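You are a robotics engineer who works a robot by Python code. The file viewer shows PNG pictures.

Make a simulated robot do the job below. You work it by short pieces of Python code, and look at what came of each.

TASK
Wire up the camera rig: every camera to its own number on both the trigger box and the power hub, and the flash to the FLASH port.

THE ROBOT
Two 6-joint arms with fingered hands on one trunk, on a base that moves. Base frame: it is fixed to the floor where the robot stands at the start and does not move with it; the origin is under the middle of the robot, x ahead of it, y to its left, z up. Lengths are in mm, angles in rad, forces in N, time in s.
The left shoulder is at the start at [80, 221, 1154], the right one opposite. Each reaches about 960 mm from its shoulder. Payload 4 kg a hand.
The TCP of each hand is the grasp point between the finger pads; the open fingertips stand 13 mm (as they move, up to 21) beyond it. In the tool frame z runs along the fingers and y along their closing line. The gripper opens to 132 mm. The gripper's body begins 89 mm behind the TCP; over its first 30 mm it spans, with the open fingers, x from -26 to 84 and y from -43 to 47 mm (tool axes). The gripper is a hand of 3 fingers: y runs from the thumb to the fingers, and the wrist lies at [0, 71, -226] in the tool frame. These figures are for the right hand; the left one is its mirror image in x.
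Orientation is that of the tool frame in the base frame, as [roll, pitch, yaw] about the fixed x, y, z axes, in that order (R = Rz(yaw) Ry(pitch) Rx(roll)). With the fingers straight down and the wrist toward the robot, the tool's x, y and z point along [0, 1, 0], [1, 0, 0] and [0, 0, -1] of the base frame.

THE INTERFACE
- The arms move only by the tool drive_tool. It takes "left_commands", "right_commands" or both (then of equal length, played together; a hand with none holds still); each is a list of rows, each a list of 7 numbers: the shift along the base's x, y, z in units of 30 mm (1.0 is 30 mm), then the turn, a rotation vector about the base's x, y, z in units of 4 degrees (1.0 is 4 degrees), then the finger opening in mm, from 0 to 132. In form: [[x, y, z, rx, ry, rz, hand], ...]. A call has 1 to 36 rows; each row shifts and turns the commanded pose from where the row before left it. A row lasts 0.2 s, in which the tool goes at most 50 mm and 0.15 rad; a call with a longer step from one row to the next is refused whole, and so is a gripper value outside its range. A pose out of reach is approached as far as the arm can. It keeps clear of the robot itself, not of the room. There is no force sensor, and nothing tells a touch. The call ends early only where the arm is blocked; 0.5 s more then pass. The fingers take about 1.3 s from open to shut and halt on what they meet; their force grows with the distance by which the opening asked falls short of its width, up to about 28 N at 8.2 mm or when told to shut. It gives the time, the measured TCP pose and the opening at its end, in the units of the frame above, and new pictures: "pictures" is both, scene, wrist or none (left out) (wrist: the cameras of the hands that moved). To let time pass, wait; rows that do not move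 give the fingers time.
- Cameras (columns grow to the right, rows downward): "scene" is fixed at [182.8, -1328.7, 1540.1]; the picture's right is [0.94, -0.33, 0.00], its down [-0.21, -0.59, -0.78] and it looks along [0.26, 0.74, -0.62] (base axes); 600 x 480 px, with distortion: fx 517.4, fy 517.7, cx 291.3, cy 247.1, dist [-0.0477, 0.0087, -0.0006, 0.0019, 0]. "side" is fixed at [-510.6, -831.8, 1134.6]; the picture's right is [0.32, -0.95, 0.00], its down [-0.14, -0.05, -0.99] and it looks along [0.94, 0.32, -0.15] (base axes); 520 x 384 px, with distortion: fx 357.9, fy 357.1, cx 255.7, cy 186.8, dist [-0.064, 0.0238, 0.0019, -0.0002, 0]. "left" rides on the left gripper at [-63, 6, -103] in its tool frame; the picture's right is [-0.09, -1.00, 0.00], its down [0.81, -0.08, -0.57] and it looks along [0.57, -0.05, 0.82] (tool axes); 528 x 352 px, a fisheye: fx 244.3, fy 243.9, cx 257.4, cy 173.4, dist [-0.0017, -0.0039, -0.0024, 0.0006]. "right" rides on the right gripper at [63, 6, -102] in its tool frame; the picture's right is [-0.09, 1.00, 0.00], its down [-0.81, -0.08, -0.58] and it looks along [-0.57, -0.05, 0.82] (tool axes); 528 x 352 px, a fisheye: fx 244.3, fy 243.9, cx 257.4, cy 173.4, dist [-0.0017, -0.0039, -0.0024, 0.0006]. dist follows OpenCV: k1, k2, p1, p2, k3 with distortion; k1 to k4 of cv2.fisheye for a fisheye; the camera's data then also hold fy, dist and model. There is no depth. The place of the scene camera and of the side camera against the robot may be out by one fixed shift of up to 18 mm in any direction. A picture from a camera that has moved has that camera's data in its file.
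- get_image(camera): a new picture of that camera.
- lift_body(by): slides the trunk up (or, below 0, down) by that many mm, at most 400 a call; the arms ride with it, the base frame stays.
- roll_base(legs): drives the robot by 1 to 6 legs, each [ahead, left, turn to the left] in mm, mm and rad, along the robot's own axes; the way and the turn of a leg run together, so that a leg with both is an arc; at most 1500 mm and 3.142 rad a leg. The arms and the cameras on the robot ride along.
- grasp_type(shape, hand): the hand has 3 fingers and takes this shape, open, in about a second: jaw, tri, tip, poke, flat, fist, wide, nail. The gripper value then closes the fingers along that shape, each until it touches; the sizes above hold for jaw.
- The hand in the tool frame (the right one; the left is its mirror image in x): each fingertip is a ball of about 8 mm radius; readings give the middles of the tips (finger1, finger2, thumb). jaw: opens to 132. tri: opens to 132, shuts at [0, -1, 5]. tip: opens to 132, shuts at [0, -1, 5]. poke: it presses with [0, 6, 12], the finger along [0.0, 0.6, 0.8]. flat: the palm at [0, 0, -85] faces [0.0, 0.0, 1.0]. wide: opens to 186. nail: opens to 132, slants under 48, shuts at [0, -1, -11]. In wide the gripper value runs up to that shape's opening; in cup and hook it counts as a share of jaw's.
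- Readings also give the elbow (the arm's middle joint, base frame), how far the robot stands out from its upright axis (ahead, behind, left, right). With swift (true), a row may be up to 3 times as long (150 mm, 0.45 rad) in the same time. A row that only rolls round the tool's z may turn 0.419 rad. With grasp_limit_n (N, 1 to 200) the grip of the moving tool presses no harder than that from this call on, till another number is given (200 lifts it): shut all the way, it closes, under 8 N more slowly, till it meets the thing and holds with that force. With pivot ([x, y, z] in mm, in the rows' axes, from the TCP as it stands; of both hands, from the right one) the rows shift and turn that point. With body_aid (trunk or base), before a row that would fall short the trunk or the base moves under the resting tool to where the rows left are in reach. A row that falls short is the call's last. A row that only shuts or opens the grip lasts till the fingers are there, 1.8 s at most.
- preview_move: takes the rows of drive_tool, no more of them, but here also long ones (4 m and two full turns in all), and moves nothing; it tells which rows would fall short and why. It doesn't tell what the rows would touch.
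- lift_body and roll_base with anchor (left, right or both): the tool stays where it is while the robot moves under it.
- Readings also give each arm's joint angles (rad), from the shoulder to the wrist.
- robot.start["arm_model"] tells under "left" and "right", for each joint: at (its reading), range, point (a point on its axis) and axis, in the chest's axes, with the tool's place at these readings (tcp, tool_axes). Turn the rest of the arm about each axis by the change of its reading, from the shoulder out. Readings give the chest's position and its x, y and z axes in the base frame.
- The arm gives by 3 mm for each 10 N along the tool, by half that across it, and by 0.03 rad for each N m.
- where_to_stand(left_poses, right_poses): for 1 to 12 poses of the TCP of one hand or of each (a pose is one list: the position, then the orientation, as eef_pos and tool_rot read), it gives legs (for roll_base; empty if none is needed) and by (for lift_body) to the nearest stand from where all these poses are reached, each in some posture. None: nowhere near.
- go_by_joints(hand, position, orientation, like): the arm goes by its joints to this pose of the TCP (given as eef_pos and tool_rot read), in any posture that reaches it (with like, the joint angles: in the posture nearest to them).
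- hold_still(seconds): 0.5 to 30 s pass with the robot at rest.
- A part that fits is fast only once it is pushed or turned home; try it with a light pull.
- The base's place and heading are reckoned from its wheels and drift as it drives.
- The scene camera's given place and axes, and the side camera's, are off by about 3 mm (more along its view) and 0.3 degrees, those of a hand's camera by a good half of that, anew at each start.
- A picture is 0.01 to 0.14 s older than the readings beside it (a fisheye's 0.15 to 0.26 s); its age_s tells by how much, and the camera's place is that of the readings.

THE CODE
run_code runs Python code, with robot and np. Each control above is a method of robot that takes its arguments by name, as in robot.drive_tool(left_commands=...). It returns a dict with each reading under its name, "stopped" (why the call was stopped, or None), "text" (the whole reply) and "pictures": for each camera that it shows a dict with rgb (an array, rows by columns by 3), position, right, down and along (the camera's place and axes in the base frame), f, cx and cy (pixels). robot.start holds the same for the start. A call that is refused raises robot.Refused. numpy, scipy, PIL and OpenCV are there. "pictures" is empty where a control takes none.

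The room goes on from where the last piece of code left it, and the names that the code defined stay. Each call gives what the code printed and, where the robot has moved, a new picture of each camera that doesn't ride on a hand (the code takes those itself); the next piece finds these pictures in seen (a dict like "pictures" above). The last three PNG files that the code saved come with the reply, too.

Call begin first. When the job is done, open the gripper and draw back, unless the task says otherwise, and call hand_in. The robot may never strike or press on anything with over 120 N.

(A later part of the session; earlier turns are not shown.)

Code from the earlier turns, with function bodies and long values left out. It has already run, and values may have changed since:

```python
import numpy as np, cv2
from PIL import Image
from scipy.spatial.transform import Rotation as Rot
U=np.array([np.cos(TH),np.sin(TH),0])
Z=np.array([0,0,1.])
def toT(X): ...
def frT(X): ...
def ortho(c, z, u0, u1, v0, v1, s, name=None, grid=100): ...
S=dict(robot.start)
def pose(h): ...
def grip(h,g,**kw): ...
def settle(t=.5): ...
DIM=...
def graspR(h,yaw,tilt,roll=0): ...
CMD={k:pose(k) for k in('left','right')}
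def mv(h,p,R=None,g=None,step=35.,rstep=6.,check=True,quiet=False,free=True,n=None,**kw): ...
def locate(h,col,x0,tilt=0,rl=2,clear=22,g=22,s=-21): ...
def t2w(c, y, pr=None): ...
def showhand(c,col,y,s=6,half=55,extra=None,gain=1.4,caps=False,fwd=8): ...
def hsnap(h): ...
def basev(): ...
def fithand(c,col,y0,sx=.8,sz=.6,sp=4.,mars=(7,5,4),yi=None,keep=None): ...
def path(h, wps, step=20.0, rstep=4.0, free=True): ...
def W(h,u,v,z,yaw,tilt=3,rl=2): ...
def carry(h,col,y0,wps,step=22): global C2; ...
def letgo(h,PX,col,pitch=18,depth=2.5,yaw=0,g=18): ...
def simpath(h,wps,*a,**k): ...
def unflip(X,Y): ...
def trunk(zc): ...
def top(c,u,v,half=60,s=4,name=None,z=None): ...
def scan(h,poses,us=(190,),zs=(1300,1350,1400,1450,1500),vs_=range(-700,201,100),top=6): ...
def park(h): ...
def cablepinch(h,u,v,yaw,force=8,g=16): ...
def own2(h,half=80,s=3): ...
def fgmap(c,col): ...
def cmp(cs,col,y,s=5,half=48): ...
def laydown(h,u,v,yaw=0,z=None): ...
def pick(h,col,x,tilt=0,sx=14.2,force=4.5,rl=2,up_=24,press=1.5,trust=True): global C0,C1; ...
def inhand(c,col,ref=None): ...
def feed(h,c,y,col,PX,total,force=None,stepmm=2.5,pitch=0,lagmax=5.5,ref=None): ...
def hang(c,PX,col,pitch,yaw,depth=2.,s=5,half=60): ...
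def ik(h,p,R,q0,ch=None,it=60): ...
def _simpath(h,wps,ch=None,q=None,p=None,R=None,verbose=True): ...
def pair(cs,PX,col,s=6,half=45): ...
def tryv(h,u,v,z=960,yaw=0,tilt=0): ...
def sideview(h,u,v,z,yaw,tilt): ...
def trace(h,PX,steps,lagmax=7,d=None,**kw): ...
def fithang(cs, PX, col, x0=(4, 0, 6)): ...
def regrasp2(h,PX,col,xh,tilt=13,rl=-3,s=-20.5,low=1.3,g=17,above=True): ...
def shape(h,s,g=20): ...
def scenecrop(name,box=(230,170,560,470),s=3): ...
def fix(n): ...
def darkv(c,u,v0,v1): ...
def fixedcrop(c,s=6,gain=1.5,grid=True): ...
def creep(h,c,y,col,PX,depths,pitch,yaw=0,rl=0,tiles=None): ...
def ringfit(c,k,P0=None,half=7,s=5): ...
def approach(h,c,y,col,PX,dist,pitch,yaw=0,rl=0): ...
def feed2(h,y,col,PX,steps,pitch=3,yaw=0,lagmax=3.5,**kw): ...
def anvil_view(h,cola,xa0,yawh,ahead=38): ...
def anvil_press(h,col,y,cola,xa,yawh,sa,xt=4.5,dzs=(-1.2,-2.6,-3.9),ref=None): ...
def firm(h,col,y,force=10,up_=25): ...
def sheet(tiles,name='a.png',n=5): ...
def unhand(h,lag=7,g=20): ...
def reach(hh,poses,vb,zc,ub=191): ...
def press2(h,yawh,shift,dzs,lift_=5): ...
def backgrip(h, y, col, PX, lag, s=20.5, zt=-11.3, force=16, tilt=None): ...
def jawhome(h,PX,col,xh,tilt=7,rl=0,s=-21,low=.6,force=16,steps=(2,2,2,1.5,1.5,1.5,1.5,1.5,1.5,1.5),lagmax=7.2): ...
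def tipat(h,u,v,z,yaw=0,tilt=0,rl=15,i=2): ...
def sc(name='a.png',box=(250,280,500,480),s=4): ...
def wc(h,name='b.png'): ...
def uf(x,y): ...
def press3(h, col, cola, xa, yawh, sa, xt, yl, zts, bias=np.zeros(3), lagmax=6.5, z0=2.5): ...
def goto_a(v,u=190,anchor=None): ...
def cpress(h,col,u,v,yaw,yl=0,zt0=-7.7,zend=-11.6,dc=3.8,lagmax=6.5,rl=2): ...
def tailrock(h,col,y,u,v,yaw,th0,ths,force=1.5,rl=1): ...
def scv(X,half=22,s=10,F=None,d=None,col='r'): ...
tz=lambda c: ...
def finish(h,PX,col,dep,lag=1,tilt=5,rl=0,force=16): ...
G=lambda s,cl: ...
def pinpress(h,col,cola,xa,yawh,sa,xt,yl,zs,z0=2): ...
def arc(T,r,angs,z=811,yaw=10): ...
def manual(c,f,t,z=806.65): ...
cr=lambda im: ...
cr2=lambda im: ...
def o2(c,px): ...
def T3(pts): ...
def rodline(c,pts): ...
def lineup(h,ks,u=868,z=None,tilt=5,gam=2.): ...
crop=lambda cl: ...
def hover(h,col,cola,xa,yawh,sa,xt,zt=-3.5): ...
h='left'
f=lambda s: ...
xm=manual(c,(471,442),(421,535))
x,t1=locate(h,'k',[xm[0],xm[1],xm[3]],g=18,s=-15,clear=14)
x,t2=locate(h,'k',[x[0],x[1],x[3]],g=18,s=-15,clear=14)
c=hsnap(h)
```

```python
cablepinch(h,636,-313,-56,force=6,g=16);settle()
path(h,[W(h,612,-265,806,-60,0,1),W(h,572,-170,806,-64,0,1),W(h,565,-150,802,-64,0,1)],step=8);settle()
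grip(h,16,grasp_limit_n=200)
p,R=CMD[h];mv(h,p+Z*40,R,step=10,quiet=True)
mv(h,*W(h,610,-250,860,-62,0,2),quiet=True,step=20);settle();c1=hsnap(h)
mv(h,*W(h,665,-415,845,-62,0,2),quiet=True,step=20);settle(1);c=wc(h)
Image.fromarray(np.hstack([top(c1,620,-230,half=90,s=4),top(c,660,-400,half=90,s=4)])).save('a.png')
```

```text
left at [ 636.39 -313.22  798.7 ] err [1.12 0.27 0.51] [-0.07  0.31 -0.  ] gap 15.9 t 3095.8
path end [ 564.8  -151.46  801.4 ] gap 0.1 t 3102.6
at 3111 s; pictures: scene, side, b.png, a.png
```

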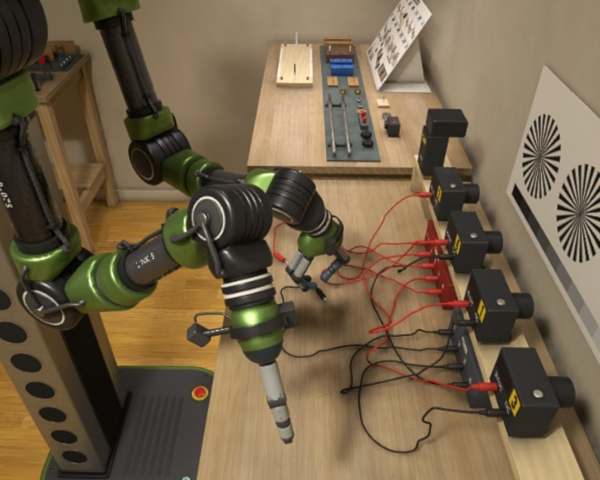

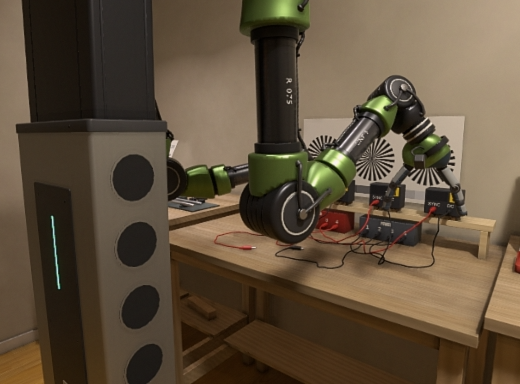

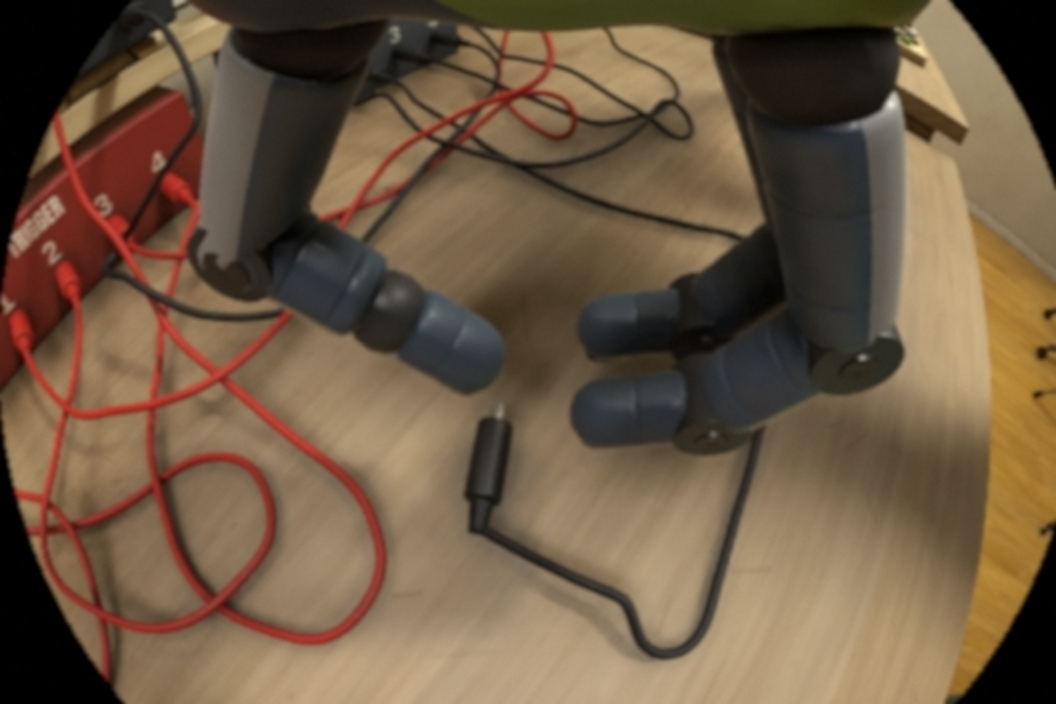

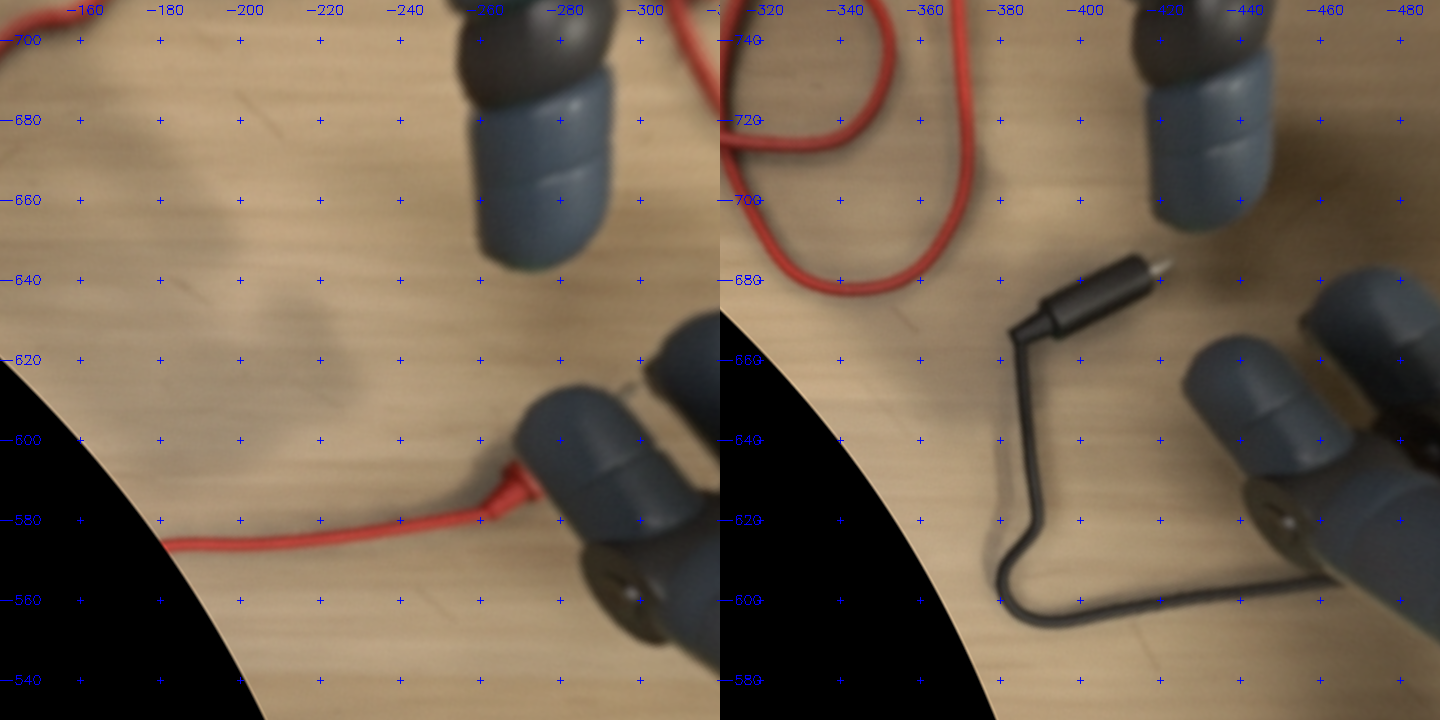

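```python
x,t1=locate(h,'k',[681,-416,-64],g=18,s=-15,clear=14)
x,t2=locate(h,'k',[x[0],x[1],x[3]],g=18,s=-15,clear=14)
Image.fromarray(np.hstack([t1,t2])).save('c.png')
if abs(x[0]-681)<5 and abs(x[1]+416)<5 and abs(x[3]+64)<8: y=pick(h,'k',x,sx=13.9)
```

```text
plug [ 681.43 -414.84  806.67  -62.09    0.06] 0.48
plug [ 680.45 -414.67  806.67  -62.03    0.04] 0.48
left at [ 672.89 -402.06  797.7 ] err [0.11 0.39 1.32] [ 0.09 -0.17 -0.22] gap 18.3 t 3118.1
[[-12.3, 17.3, -10.5], [12.2, 17.3, -11.1], [0.2, -18.2, -13.1]]
before closing [14.3  -0.72 -7.74 -0.04  0.14] 0.54
in hand [14.97 -1.11 -8.65 -2.82 -1.8 ] 0.54 9.6
at 3121 s; pictures: scene, side, c.png, a.png
```

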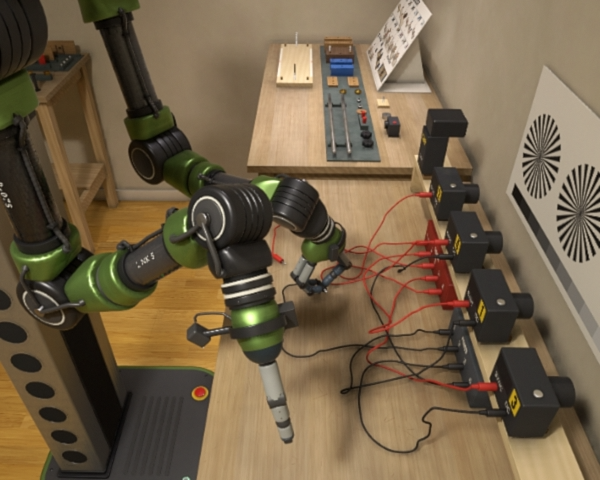

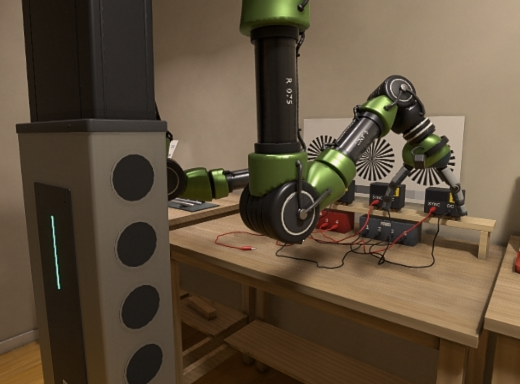

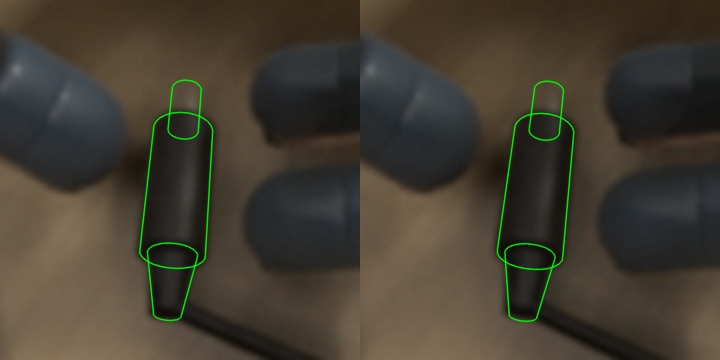

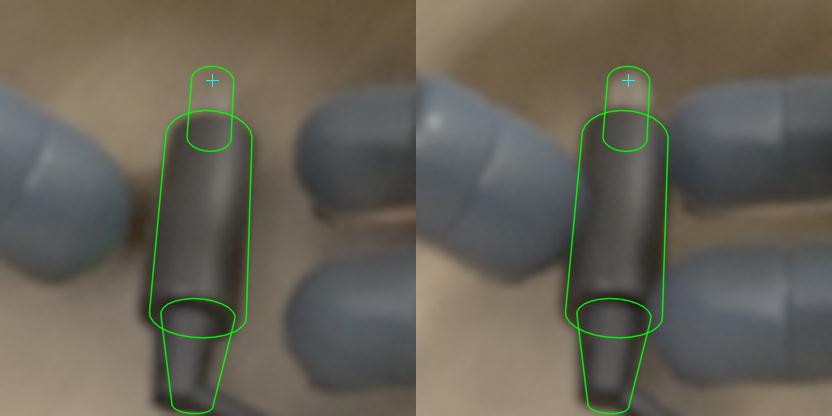

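```python
path(h,[W(h,600,-430,832,-78,0,0),W(h,505,-440,826,-90,0,-11)],step=12,rstep=3);settle()
c=wc(h);print(S['left_finger_gap'])
Image.fromarray(np.hstack([ortho(c,801.3,460,520,-560,-380,6,grid=10)])).save('a.png')
Image.fromarray(fixedcrop(c,s=4)).save('c.png')
```

```text
path end [ 505.59 -439.3   826.2 ] gap 9.6 t 3124.5
9.6
at 3125 s; pictures: scene, side, b.png, a.png, c.png
```

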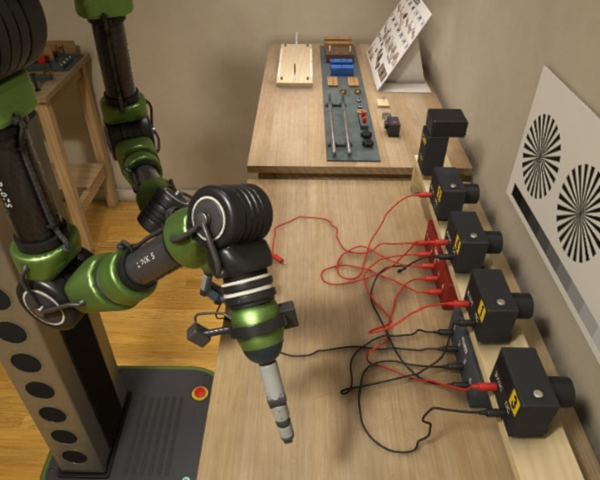

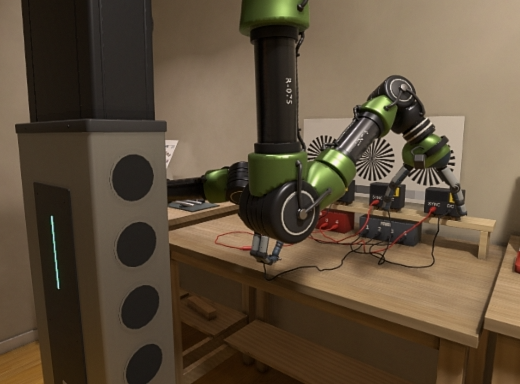

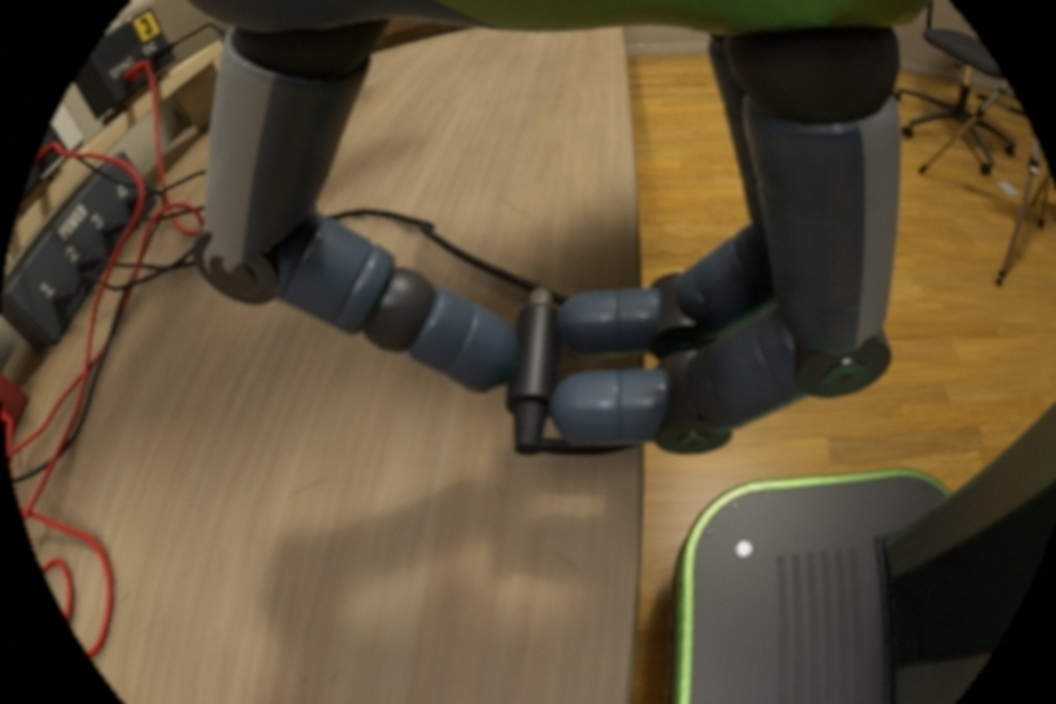

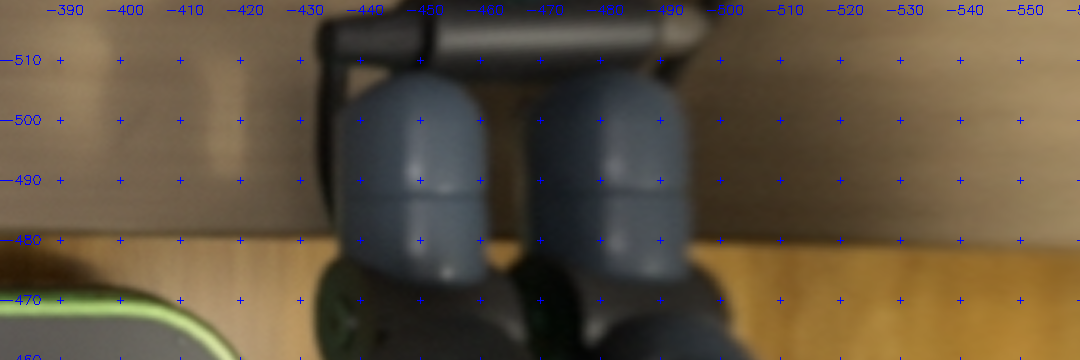

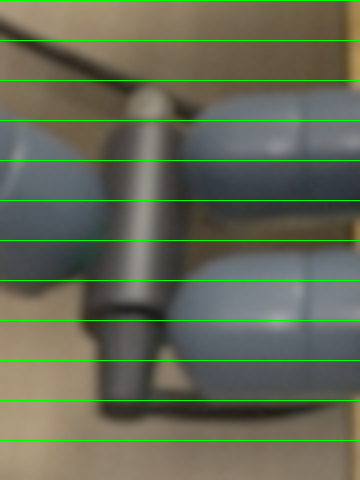

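```python
def edgeP(h,ue,v,zt,yl,rl=-11,yaw=-92,col='k'):
    R=graspR(h,yaw,0,rl);return frT([ue,v,801.3+DIM[col]['rb']])-R@np.array([0,yl,zt]),R
p,R=edgeP(h,481.5,-425,-4.5,-.9)
path(h,[(p+Z*14+U*8,R),(p,R)],step=6);settle();c=wc(h)
F,d=t2w(c,y);print(toT(F),toT(d),toT(c['tcp']-p))
Image.fromarray(ortho(c,801.3,455,515,-500,-360,7,grid=10)).save('a.png')
```

```text
path end [ 480.11 -425.8   804.5 ] gap 9.6 t 3126.9
[ 480.28 -440.92  812.89] [ 0.01 -1.    0.04] [-0.16 -1.01  2.08]
at 3127 s; pictures: scene, side, b.png, a.png
```

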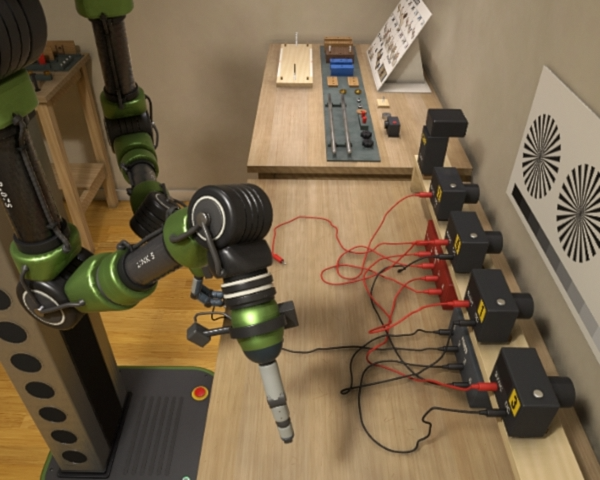

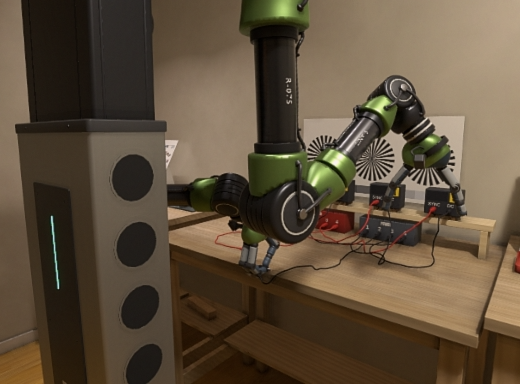

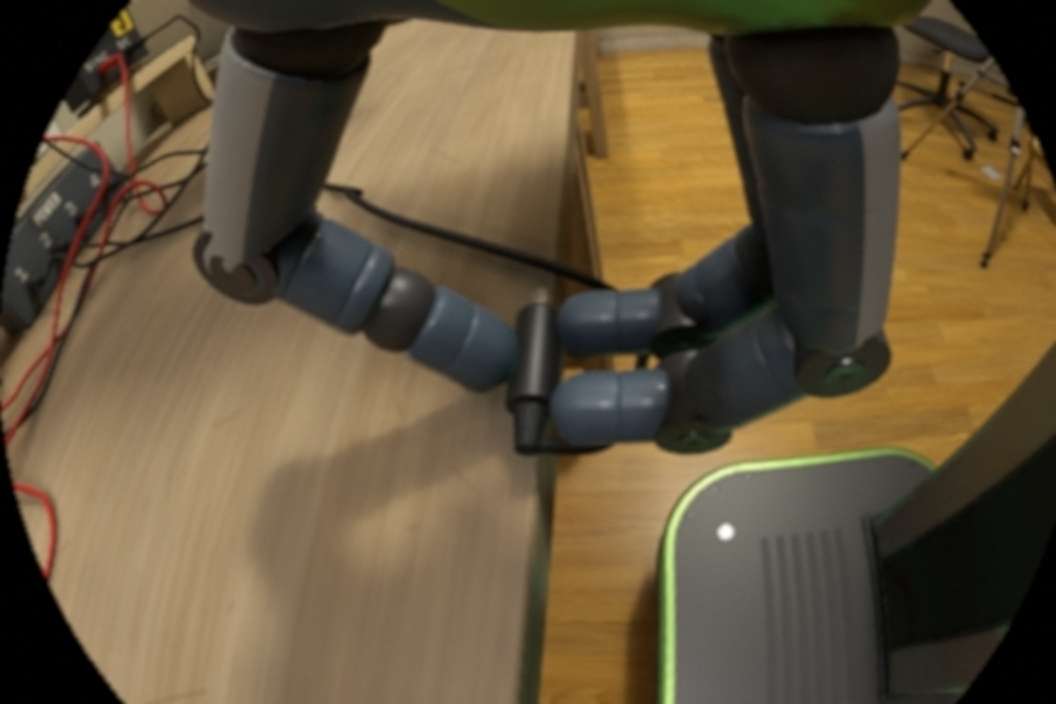

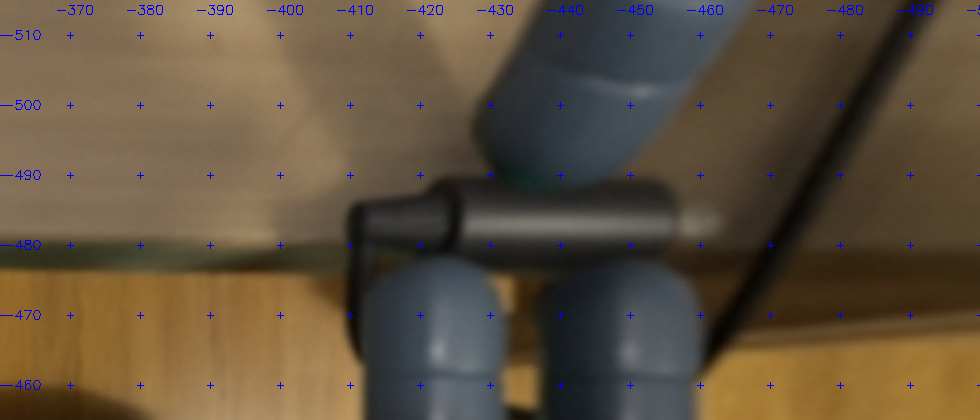

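```python
print(h,y,toT(pose('left')[0]),S['left_finger_gap'],S['time_s'])
```

```text
left [14.97 -1.11 -8.65 -2.82 -1.8 ] [ 479.93 -425.87  804.8 ] 9.6 3127.4
at 3127 s; pictures: none, as the robot has not moved
```

```python
c=wc(h)
print(toT(c['tcp']),toT(CMD[h][0]),S['left_fingertips'])
for zt in (-3,-8.5,-11):
    p,R=edgeP(h,481.5,-425,zt,-.9);print(zt,toT(p),np.degrees(Rot.from_matrix(R@c['R'].T).as_rotvec()))
F,d=t2w(c,y);print(toT(F),toT(d))
Image.fromarray(np.hstack([fixedcrop(c,s=4),cv2.resize(showhand(c,'k',y,s=4,half=60,gain=1.7),(480,480))])).save('a.png')
```

```text
[ 481.31 -426.01  804.14] [ 481.07 -425.24  802.79] [[-11.3, 11.4, -11.2], [12.0, 11.3, -11.4], [-0.4, -13.0, -13.4]]
-3 [ 481.19 -424.99  803.53] [ 0.15 -0.16 -0.15]
-8.5 [ 482.24 -425.03  798.13] [ 0.15 -0.16 -0.15]
-11 [ 482.71 -425.04  795.68] [ 0.15 -0.16 -0.15]
[ 480.28 -440.92  812.89] [ 0.01 -1.    0.04]
at 3127 s; pictures: b.png, a.png
```

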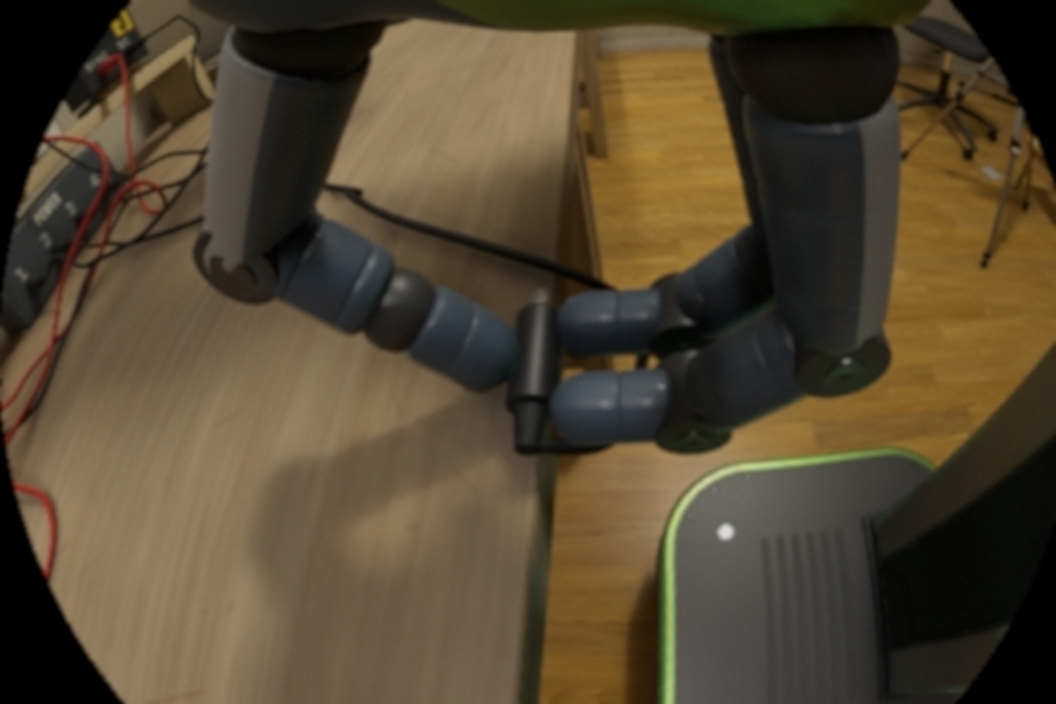

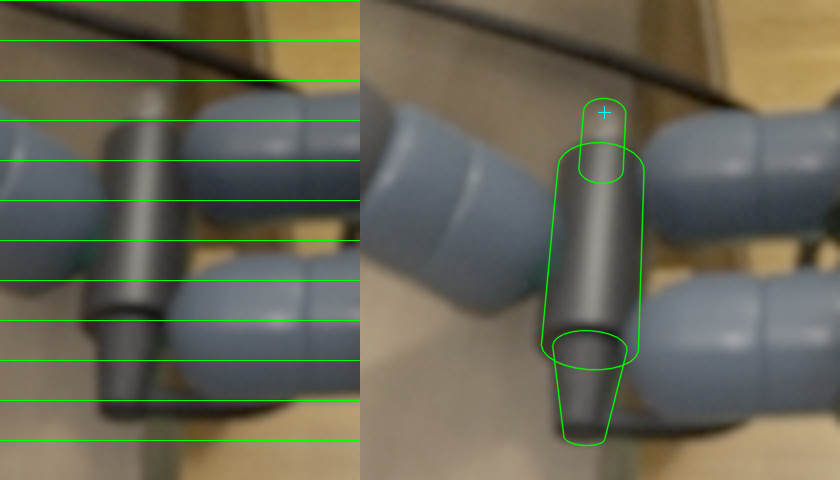

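```python
UE=482.2
p,R=edgeP(h,UE,-425,-6.0,-.9)
mv(h,p,R,step=1.5,free=False,quiet=True);settle();c=hsnap(h)
e=(pose(h)[0]+c['tcp'])/2-p;print('err',toT(e));cor=-e*np.array([.7,.7,.6]);tiles=[fixedcrop(c,s=4)]
def ztnow(c): return (c['R'].T@(frT([UE,-425,801.3+5.35])-c['tcp']))
print(ztnow(c))
for zt in (-8.,-9.):
    p,R=edgeP(h,UE,-425,zt,-.9)
    mv(h,p+cor,R,step=1.2,free=False,quiet=True,grasp_limit_n=1.5);settle(.5);c=hsnap(h);tiles.append(fixedcrop(c,s=4))
    print(zt,ztnow(c),toT(c['tcp']-CMD[h][0]),S[h+'_finger_gap'])
Image.fromarray(np.hstack(tiles)).save('a.png')
```

```text
err [ 0.36 -0.5  -0.56]
[-0.12 -0.08 -6.7 ]
-8.0 [-0.36 -0.24 -8.22] [ 0.93 -0.75 -0.42] 8.4
-9.0 [ 0.05 -0.21 -9.24] [ 0.97 -0.34 -0.44] 8.5
at 3131 s; pictures: scene, side, a.png
```

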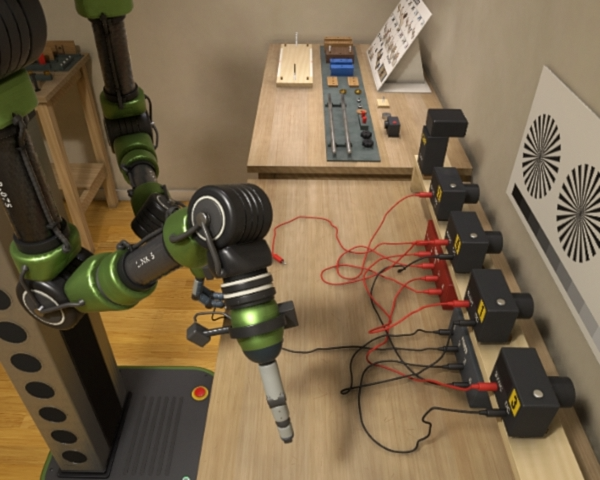

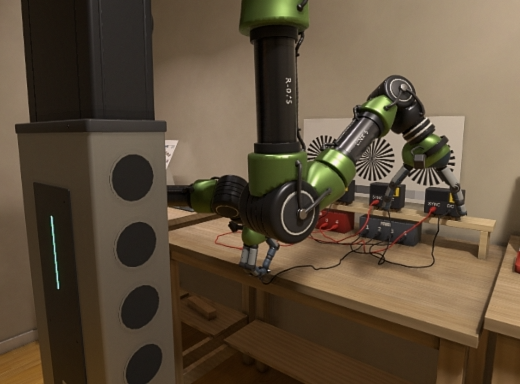

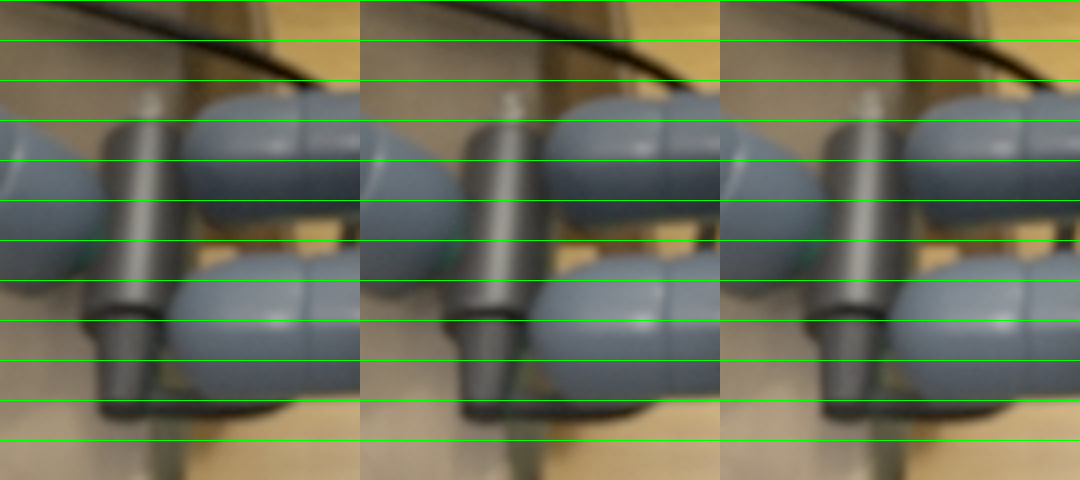

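```python
tiles=[]
for zt in (-9.8,-10.6,-11.4,-12.2):
    p,R=edgeP(h,UE,-425,zt,-.9)
    mv(h,p+cor,R,step=1.2,free=False,quiet=True,grasp_limit_n=1.5);settle(.5);c=hsnap(h);tiles.append(fixedcrop(c,s=4))
    lag=toT(c['tcp']-CMD[h][0]);print(zt,ztnow(c),lag,S[h+'_finger_gap'],S[h+'_fingertips'])
    if lag[2]>2.5 or ztnow(c)[2]<-11.3 or S[h+'_finger_gap']<5: break
Image.fromarray(np.hstack(tiles)).save('a.png')
```

```text
-9.8 [ 0.15 -0.71 -8.75] [ 0.24 -0.23  0.73] 8.6 [[-12.4, 12.8, -10.7], [12.0, 11.3, -11.4], [0.5, -12.7, -12.9]]
-10.6 [ 0.6  -0.73 -9.2 ] [0.17 0.23 1.07] 8.6 [[-12.4, 10.8, -11.8], [12.0, 11.3, -11.4], [0.5, -12.7, -12.9]]
-11.4 [-0.01 -0.12 -9.32] [ 0.62 -0.39  1.85] 8.9 [[-12.4, 10.8, -11.8], [12.0, 11.3, -11.4], [0.5, -12.7, -12.9]]
-12.2 [-0.2   0.06 -9.83] [ 0.72 -0.59  2.18] 9.0 [[-12.4, 10.8, -11.8], [12.0, 11.3, -11.4], [-0.3, -14.1, -13.2]]
at 3135 s; pictures: scene, side, a.png
```

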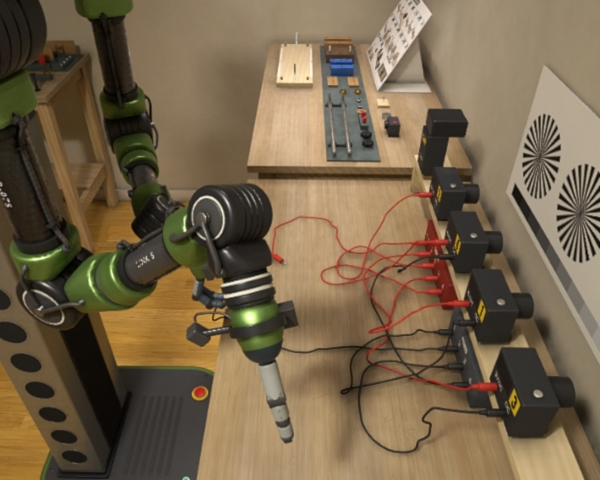

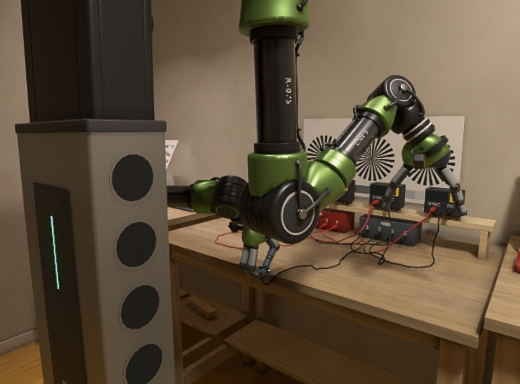

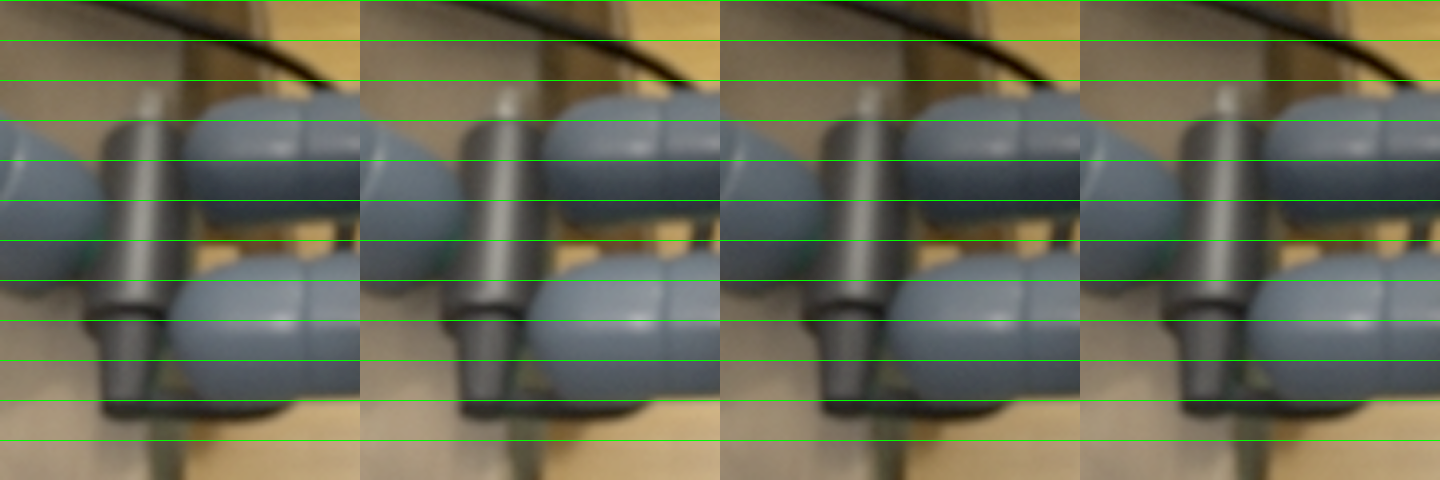

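```python
tiles=[]
for zt in (-13.0,-13.8,-14.6,-15.4):
    p,R=edgeP(h,UE,-425,zt,-.9)
    mv(h,p+cor,R,step=1.2,free=False,quiet=True,grasp_limit_n=1.0);settle(.5);c=hsnap(h);tiles.append(fixedcrop(c,s=4))
    lag=toT(c['tcp']-CMD[h][0]);print(zt,ztnow(c),lag,S[h+'_finger_gap'],S[h+'_fingertips'])
    if lag[2]>4.5 or ztnow(c)[2]<-11.3 or S[h+'_finger_gap']<5: break
Image.fromarray(np.hstack(tiles)).save('a.png')
```

```text
-13.0 [  0.34   0.34 -10.73] [ 1.05 -0.07  2.13] 9.2 [[-12.4, 10.8, -11.8], [12.0, 11.3, -11.4], [-0.3, -14.1, -13.2]]
-13.8 [  0.25   0.29 -10.9 ] [ 0.89 -0.15  2.74] 9.2 [[-12.4, 10.8, -11.8], [12.0, 11.3, -11.4], [-0.3, -14.1, -13.2]]
-14.6 [  0.23   0.25 -10.89] [ 0.7  -0.16  3.52] 9.2 [[-12.4, 10.8, -11.8], [12.0, 11.3, -11.4], [-0.3, -14.1, -13.2]]
Traceback (most recent call last):
  File "code479", line 4, in <module>
    mv(h,p+cor,R,step=1.2,free=False,quiet=True,grasp_limit_n=1.0);settle(.5);c=hsnap(h);tiles.append(fixedcrop(c,s=4))
    ~~^^^^^^^^^^^^^^^^^^^^^^^^^^^^^^^^^^^^^^^^^^^^^^^^^^^^^^^^^^^^
  File "code26", line 11, in mv
    q,w,e=simpath(h,[(p,R)],verbose=False)
          ~~~~~~~^^^^^^^^^^^^^^^^^^^^^^^^^
  File "code76", line 7, in simpath
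    if t[2]<792: raise Exception('guard: too low %s'%t)
                 ^^^^^^^^^^^^^^^^^^^^^^^^^^^^^^^^^^^^^^
Exception: guard: too low [ 485.59 -424.72  791.7 ]
at 3138 s; pictures: scene, side
```

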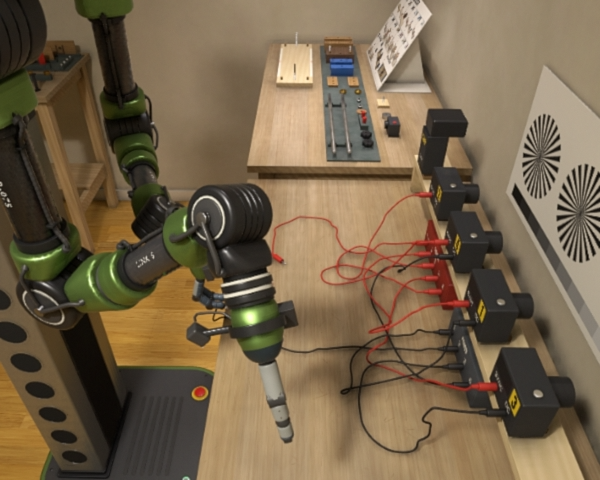

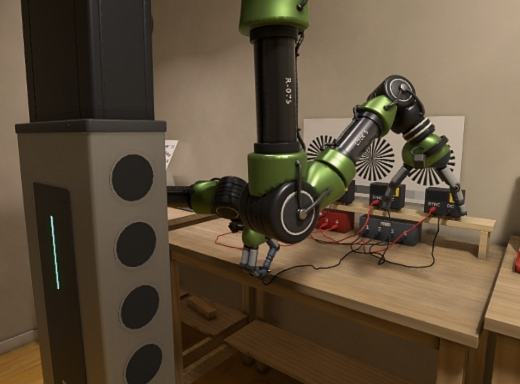

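```python
c=hsnap(h)
y1,e=fithand(c,'k',[14.9,-1,-10.9,0,0],sx=1,sz=1,sp=6);print(y1,e,ztnow(c))
Image.fromarray(np.hstack(tiles+[cv2.resize(showhand(c,'k',y1,s=4,half=60,gain=1.7),(480,480))])).save('a.png')
```

```text
[ 11.95  -0.87 -13.81  -3.06   0.53] 0.6431044235115814 [  0.23   0.25 -10.89]
at 3138 s; pictures: a.png
```

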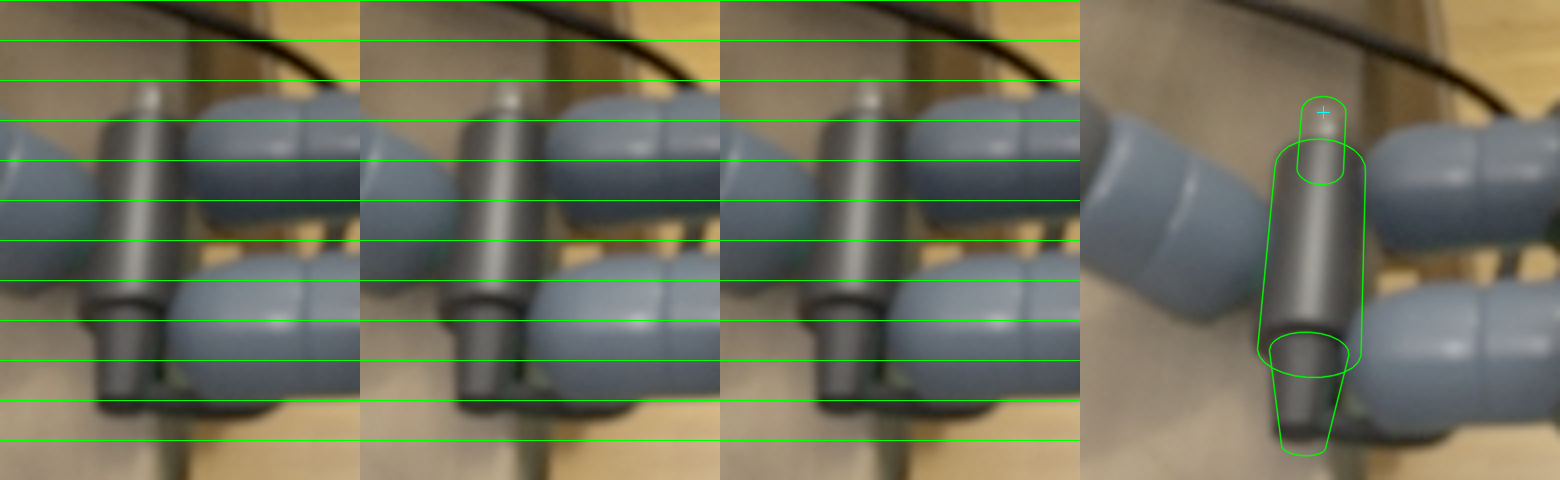

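```python
tiles=[fixedcrop(c,s=4)]
for zt in (-15.4,-16.2):
    p,R=edgeP(h,UE,-425,zt,-.9)
    mv(h,p+cor,R,step=1.2,free=False,quiet=True,check=False,grasp_limit_n=1.0);settle(.7);c=hsnap(h);tiles.append(fixedcrop(c,s=4))
    lag=toT(c['tcp']-CMD[h][0]);print(zt,ztnow(c),lag,S[h+'_finger_gap'],S[h+'_fingertips'])
    if lag[2]>4.8 or ztnow(c)[2]<-11.5 or S[h+'_finger_gap']<5: break
Image.fromarray(np.hstack(tiles)).save('a.png')
```

```text
-15.4 [ -0.58   0.82 -11.89] [ 1.27 -1.    3.44] 9.7 [[-11.8, 12.3, -12.0], [12.0, 11.3, -11.4], [-0.3, -14.1, -13.2]]
at 3139 s; pictures: scene, side, a.png
```

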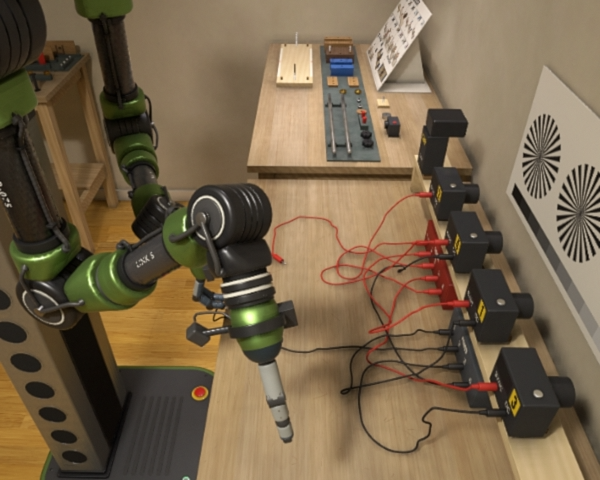

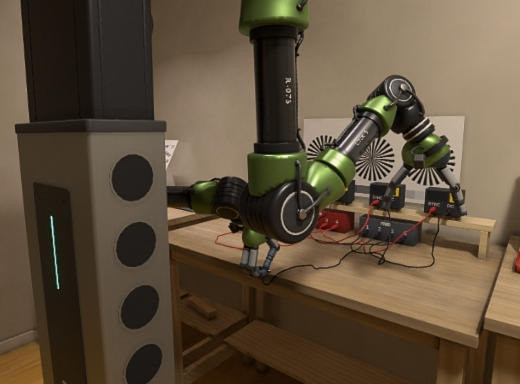

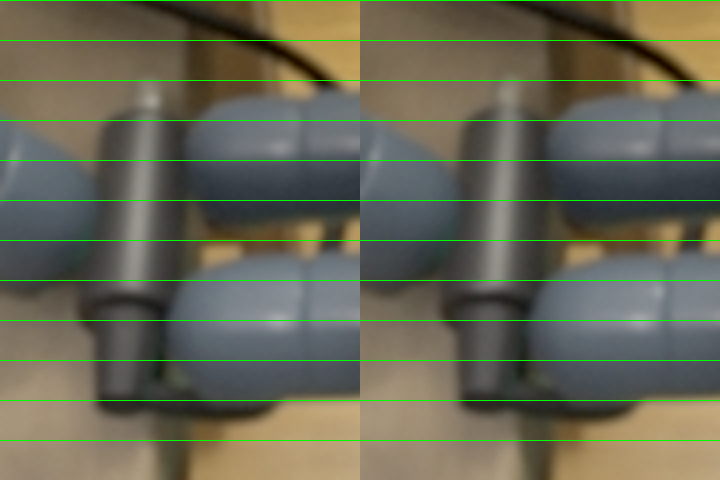

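```python
p0,R0=CMD[h];mv(h,p0+Z*2,R0,step=1.2,free=False,quiet=True,check=False)
grip(h,0,grasp_limit_n=3.5);print(S[h+'_finger_gap']);c=hsnap(h);tiles=[fixedcrop(c,s=4)]
grip(h,0,grasp_limit_n=6);print(S[h+'_finger_gap']);c=hsnap(h);tiles.append(fixedcrop(c,s=4))
p0,R0=CMD[h];mv(h,p0+Z*8,R0,step=2,free=False,quiet=True,check=False);settle();c=hsnap(h);tiles.append(fixedcrop(c,s=4));print(S[h+'_finger_gap'])
Image.fromarray(np.hstack(tiles)).save('a.png')
```

```text
9.6
9.5
7.8
at 3142 s; pictures: scene, side, a.png
```

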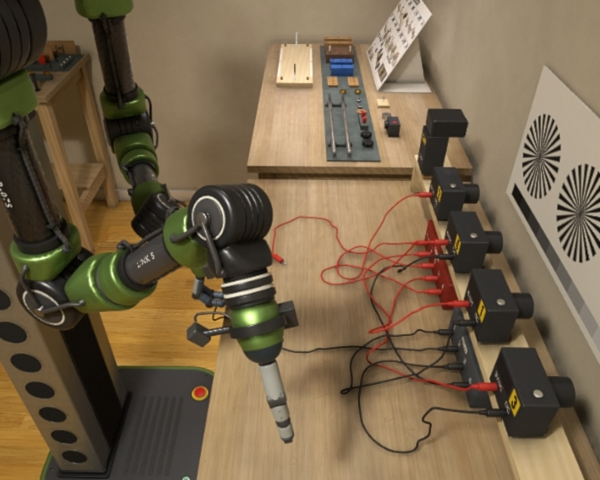

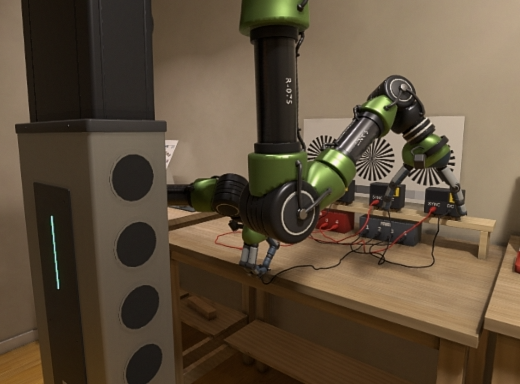

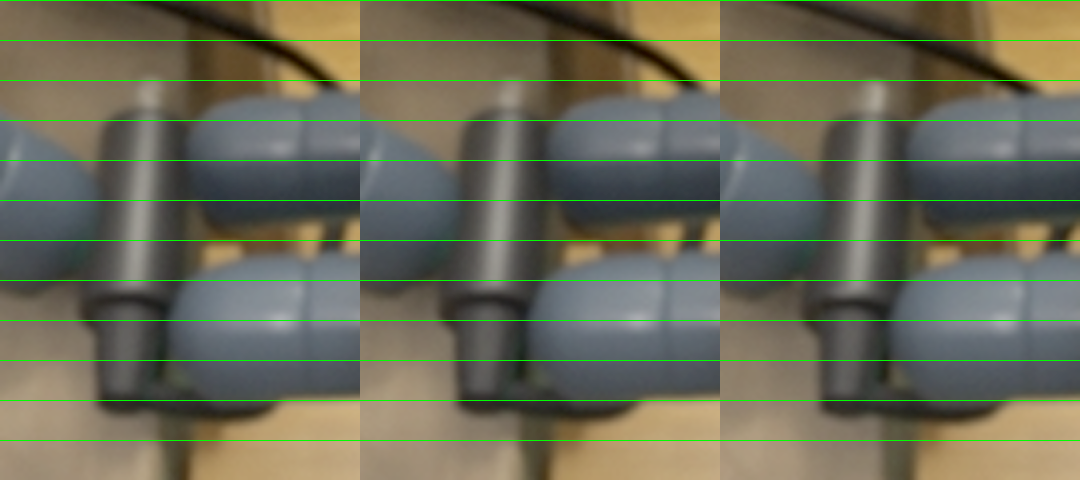

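```python
p0,R0=CMD[h]
path(h,[(p0+Z*25,R0),W(h,500,-428,860,-88,0,-6),W(h,560,-430,880,-70,0,0)],step=10,rstep=3);settle()
c=wc(h);print(S[h+'_finger_gap'])
y1,e=fithand(c,'k',[14.9,-1,-10.9,0,0],sx=.5,sz=2,sp=6);print(y1,e)
Image.fromarray(np.hstack([fixedcrop(c,s=4),cv2.resize(showhand(c,'k',y1,s=4,half=60,gain=1.7),(480,480))])).save('a.png')
```

```text
path end [ 560.13 -432.05  878.6 ] gap 7.7 t 3145.9
7.7
[ 14.1   -0.82 -10.48  -2.92   1.34] 0.5474889708601977
at 3146 s; pictures: scene, side, b.png, a.png
```

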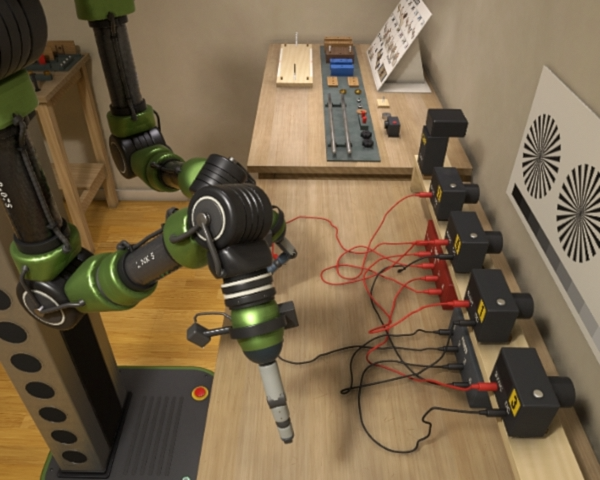

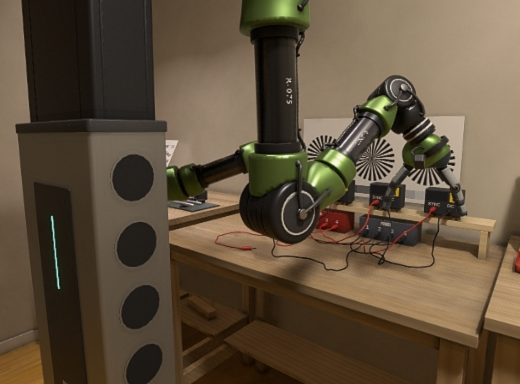

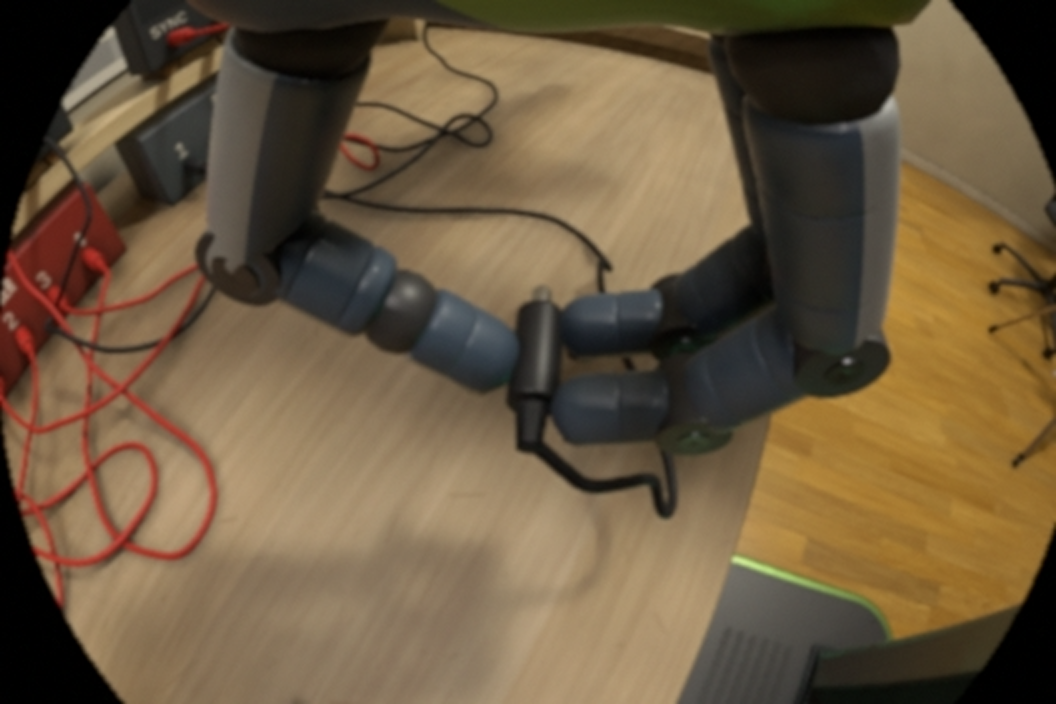

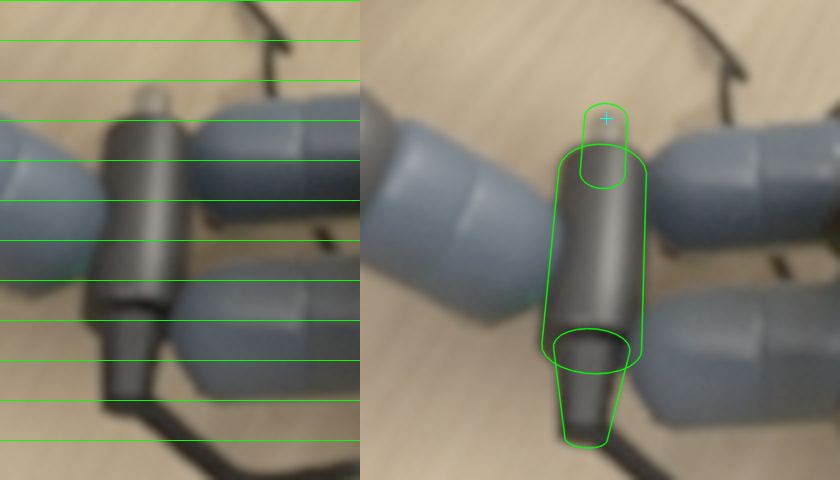

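```python
y=np.array(y1);col='k';k='D2'
for zc in (1400,1440,1470,1500):
    print(zc,reach('left',[(850,-257,918,3,0,0),(895,-257,918,3,0,0),(900,-257,925,0,6,0),(760,-330,1000,0,0,0),(895,-64,918,3,0,0),(900,-64,925,0,6,0)],basev(),zc))
print(S['chest position'])
```

```text
1400 [0.12, 0.25, 0.27, -1, 0.38, 0.43]
1440 [0.21, 0.37, 0.37, -1, 0.49, 0.52]
1470 [0.29, -1, 0.46, -1, 0.52, 0.6]
1500 [0.38, -1, 0.36, -1, -1, 0.63]
[39.0, -439.3, 1401.0]
at 3146 s; pictures: none, as the robot has not moved
```

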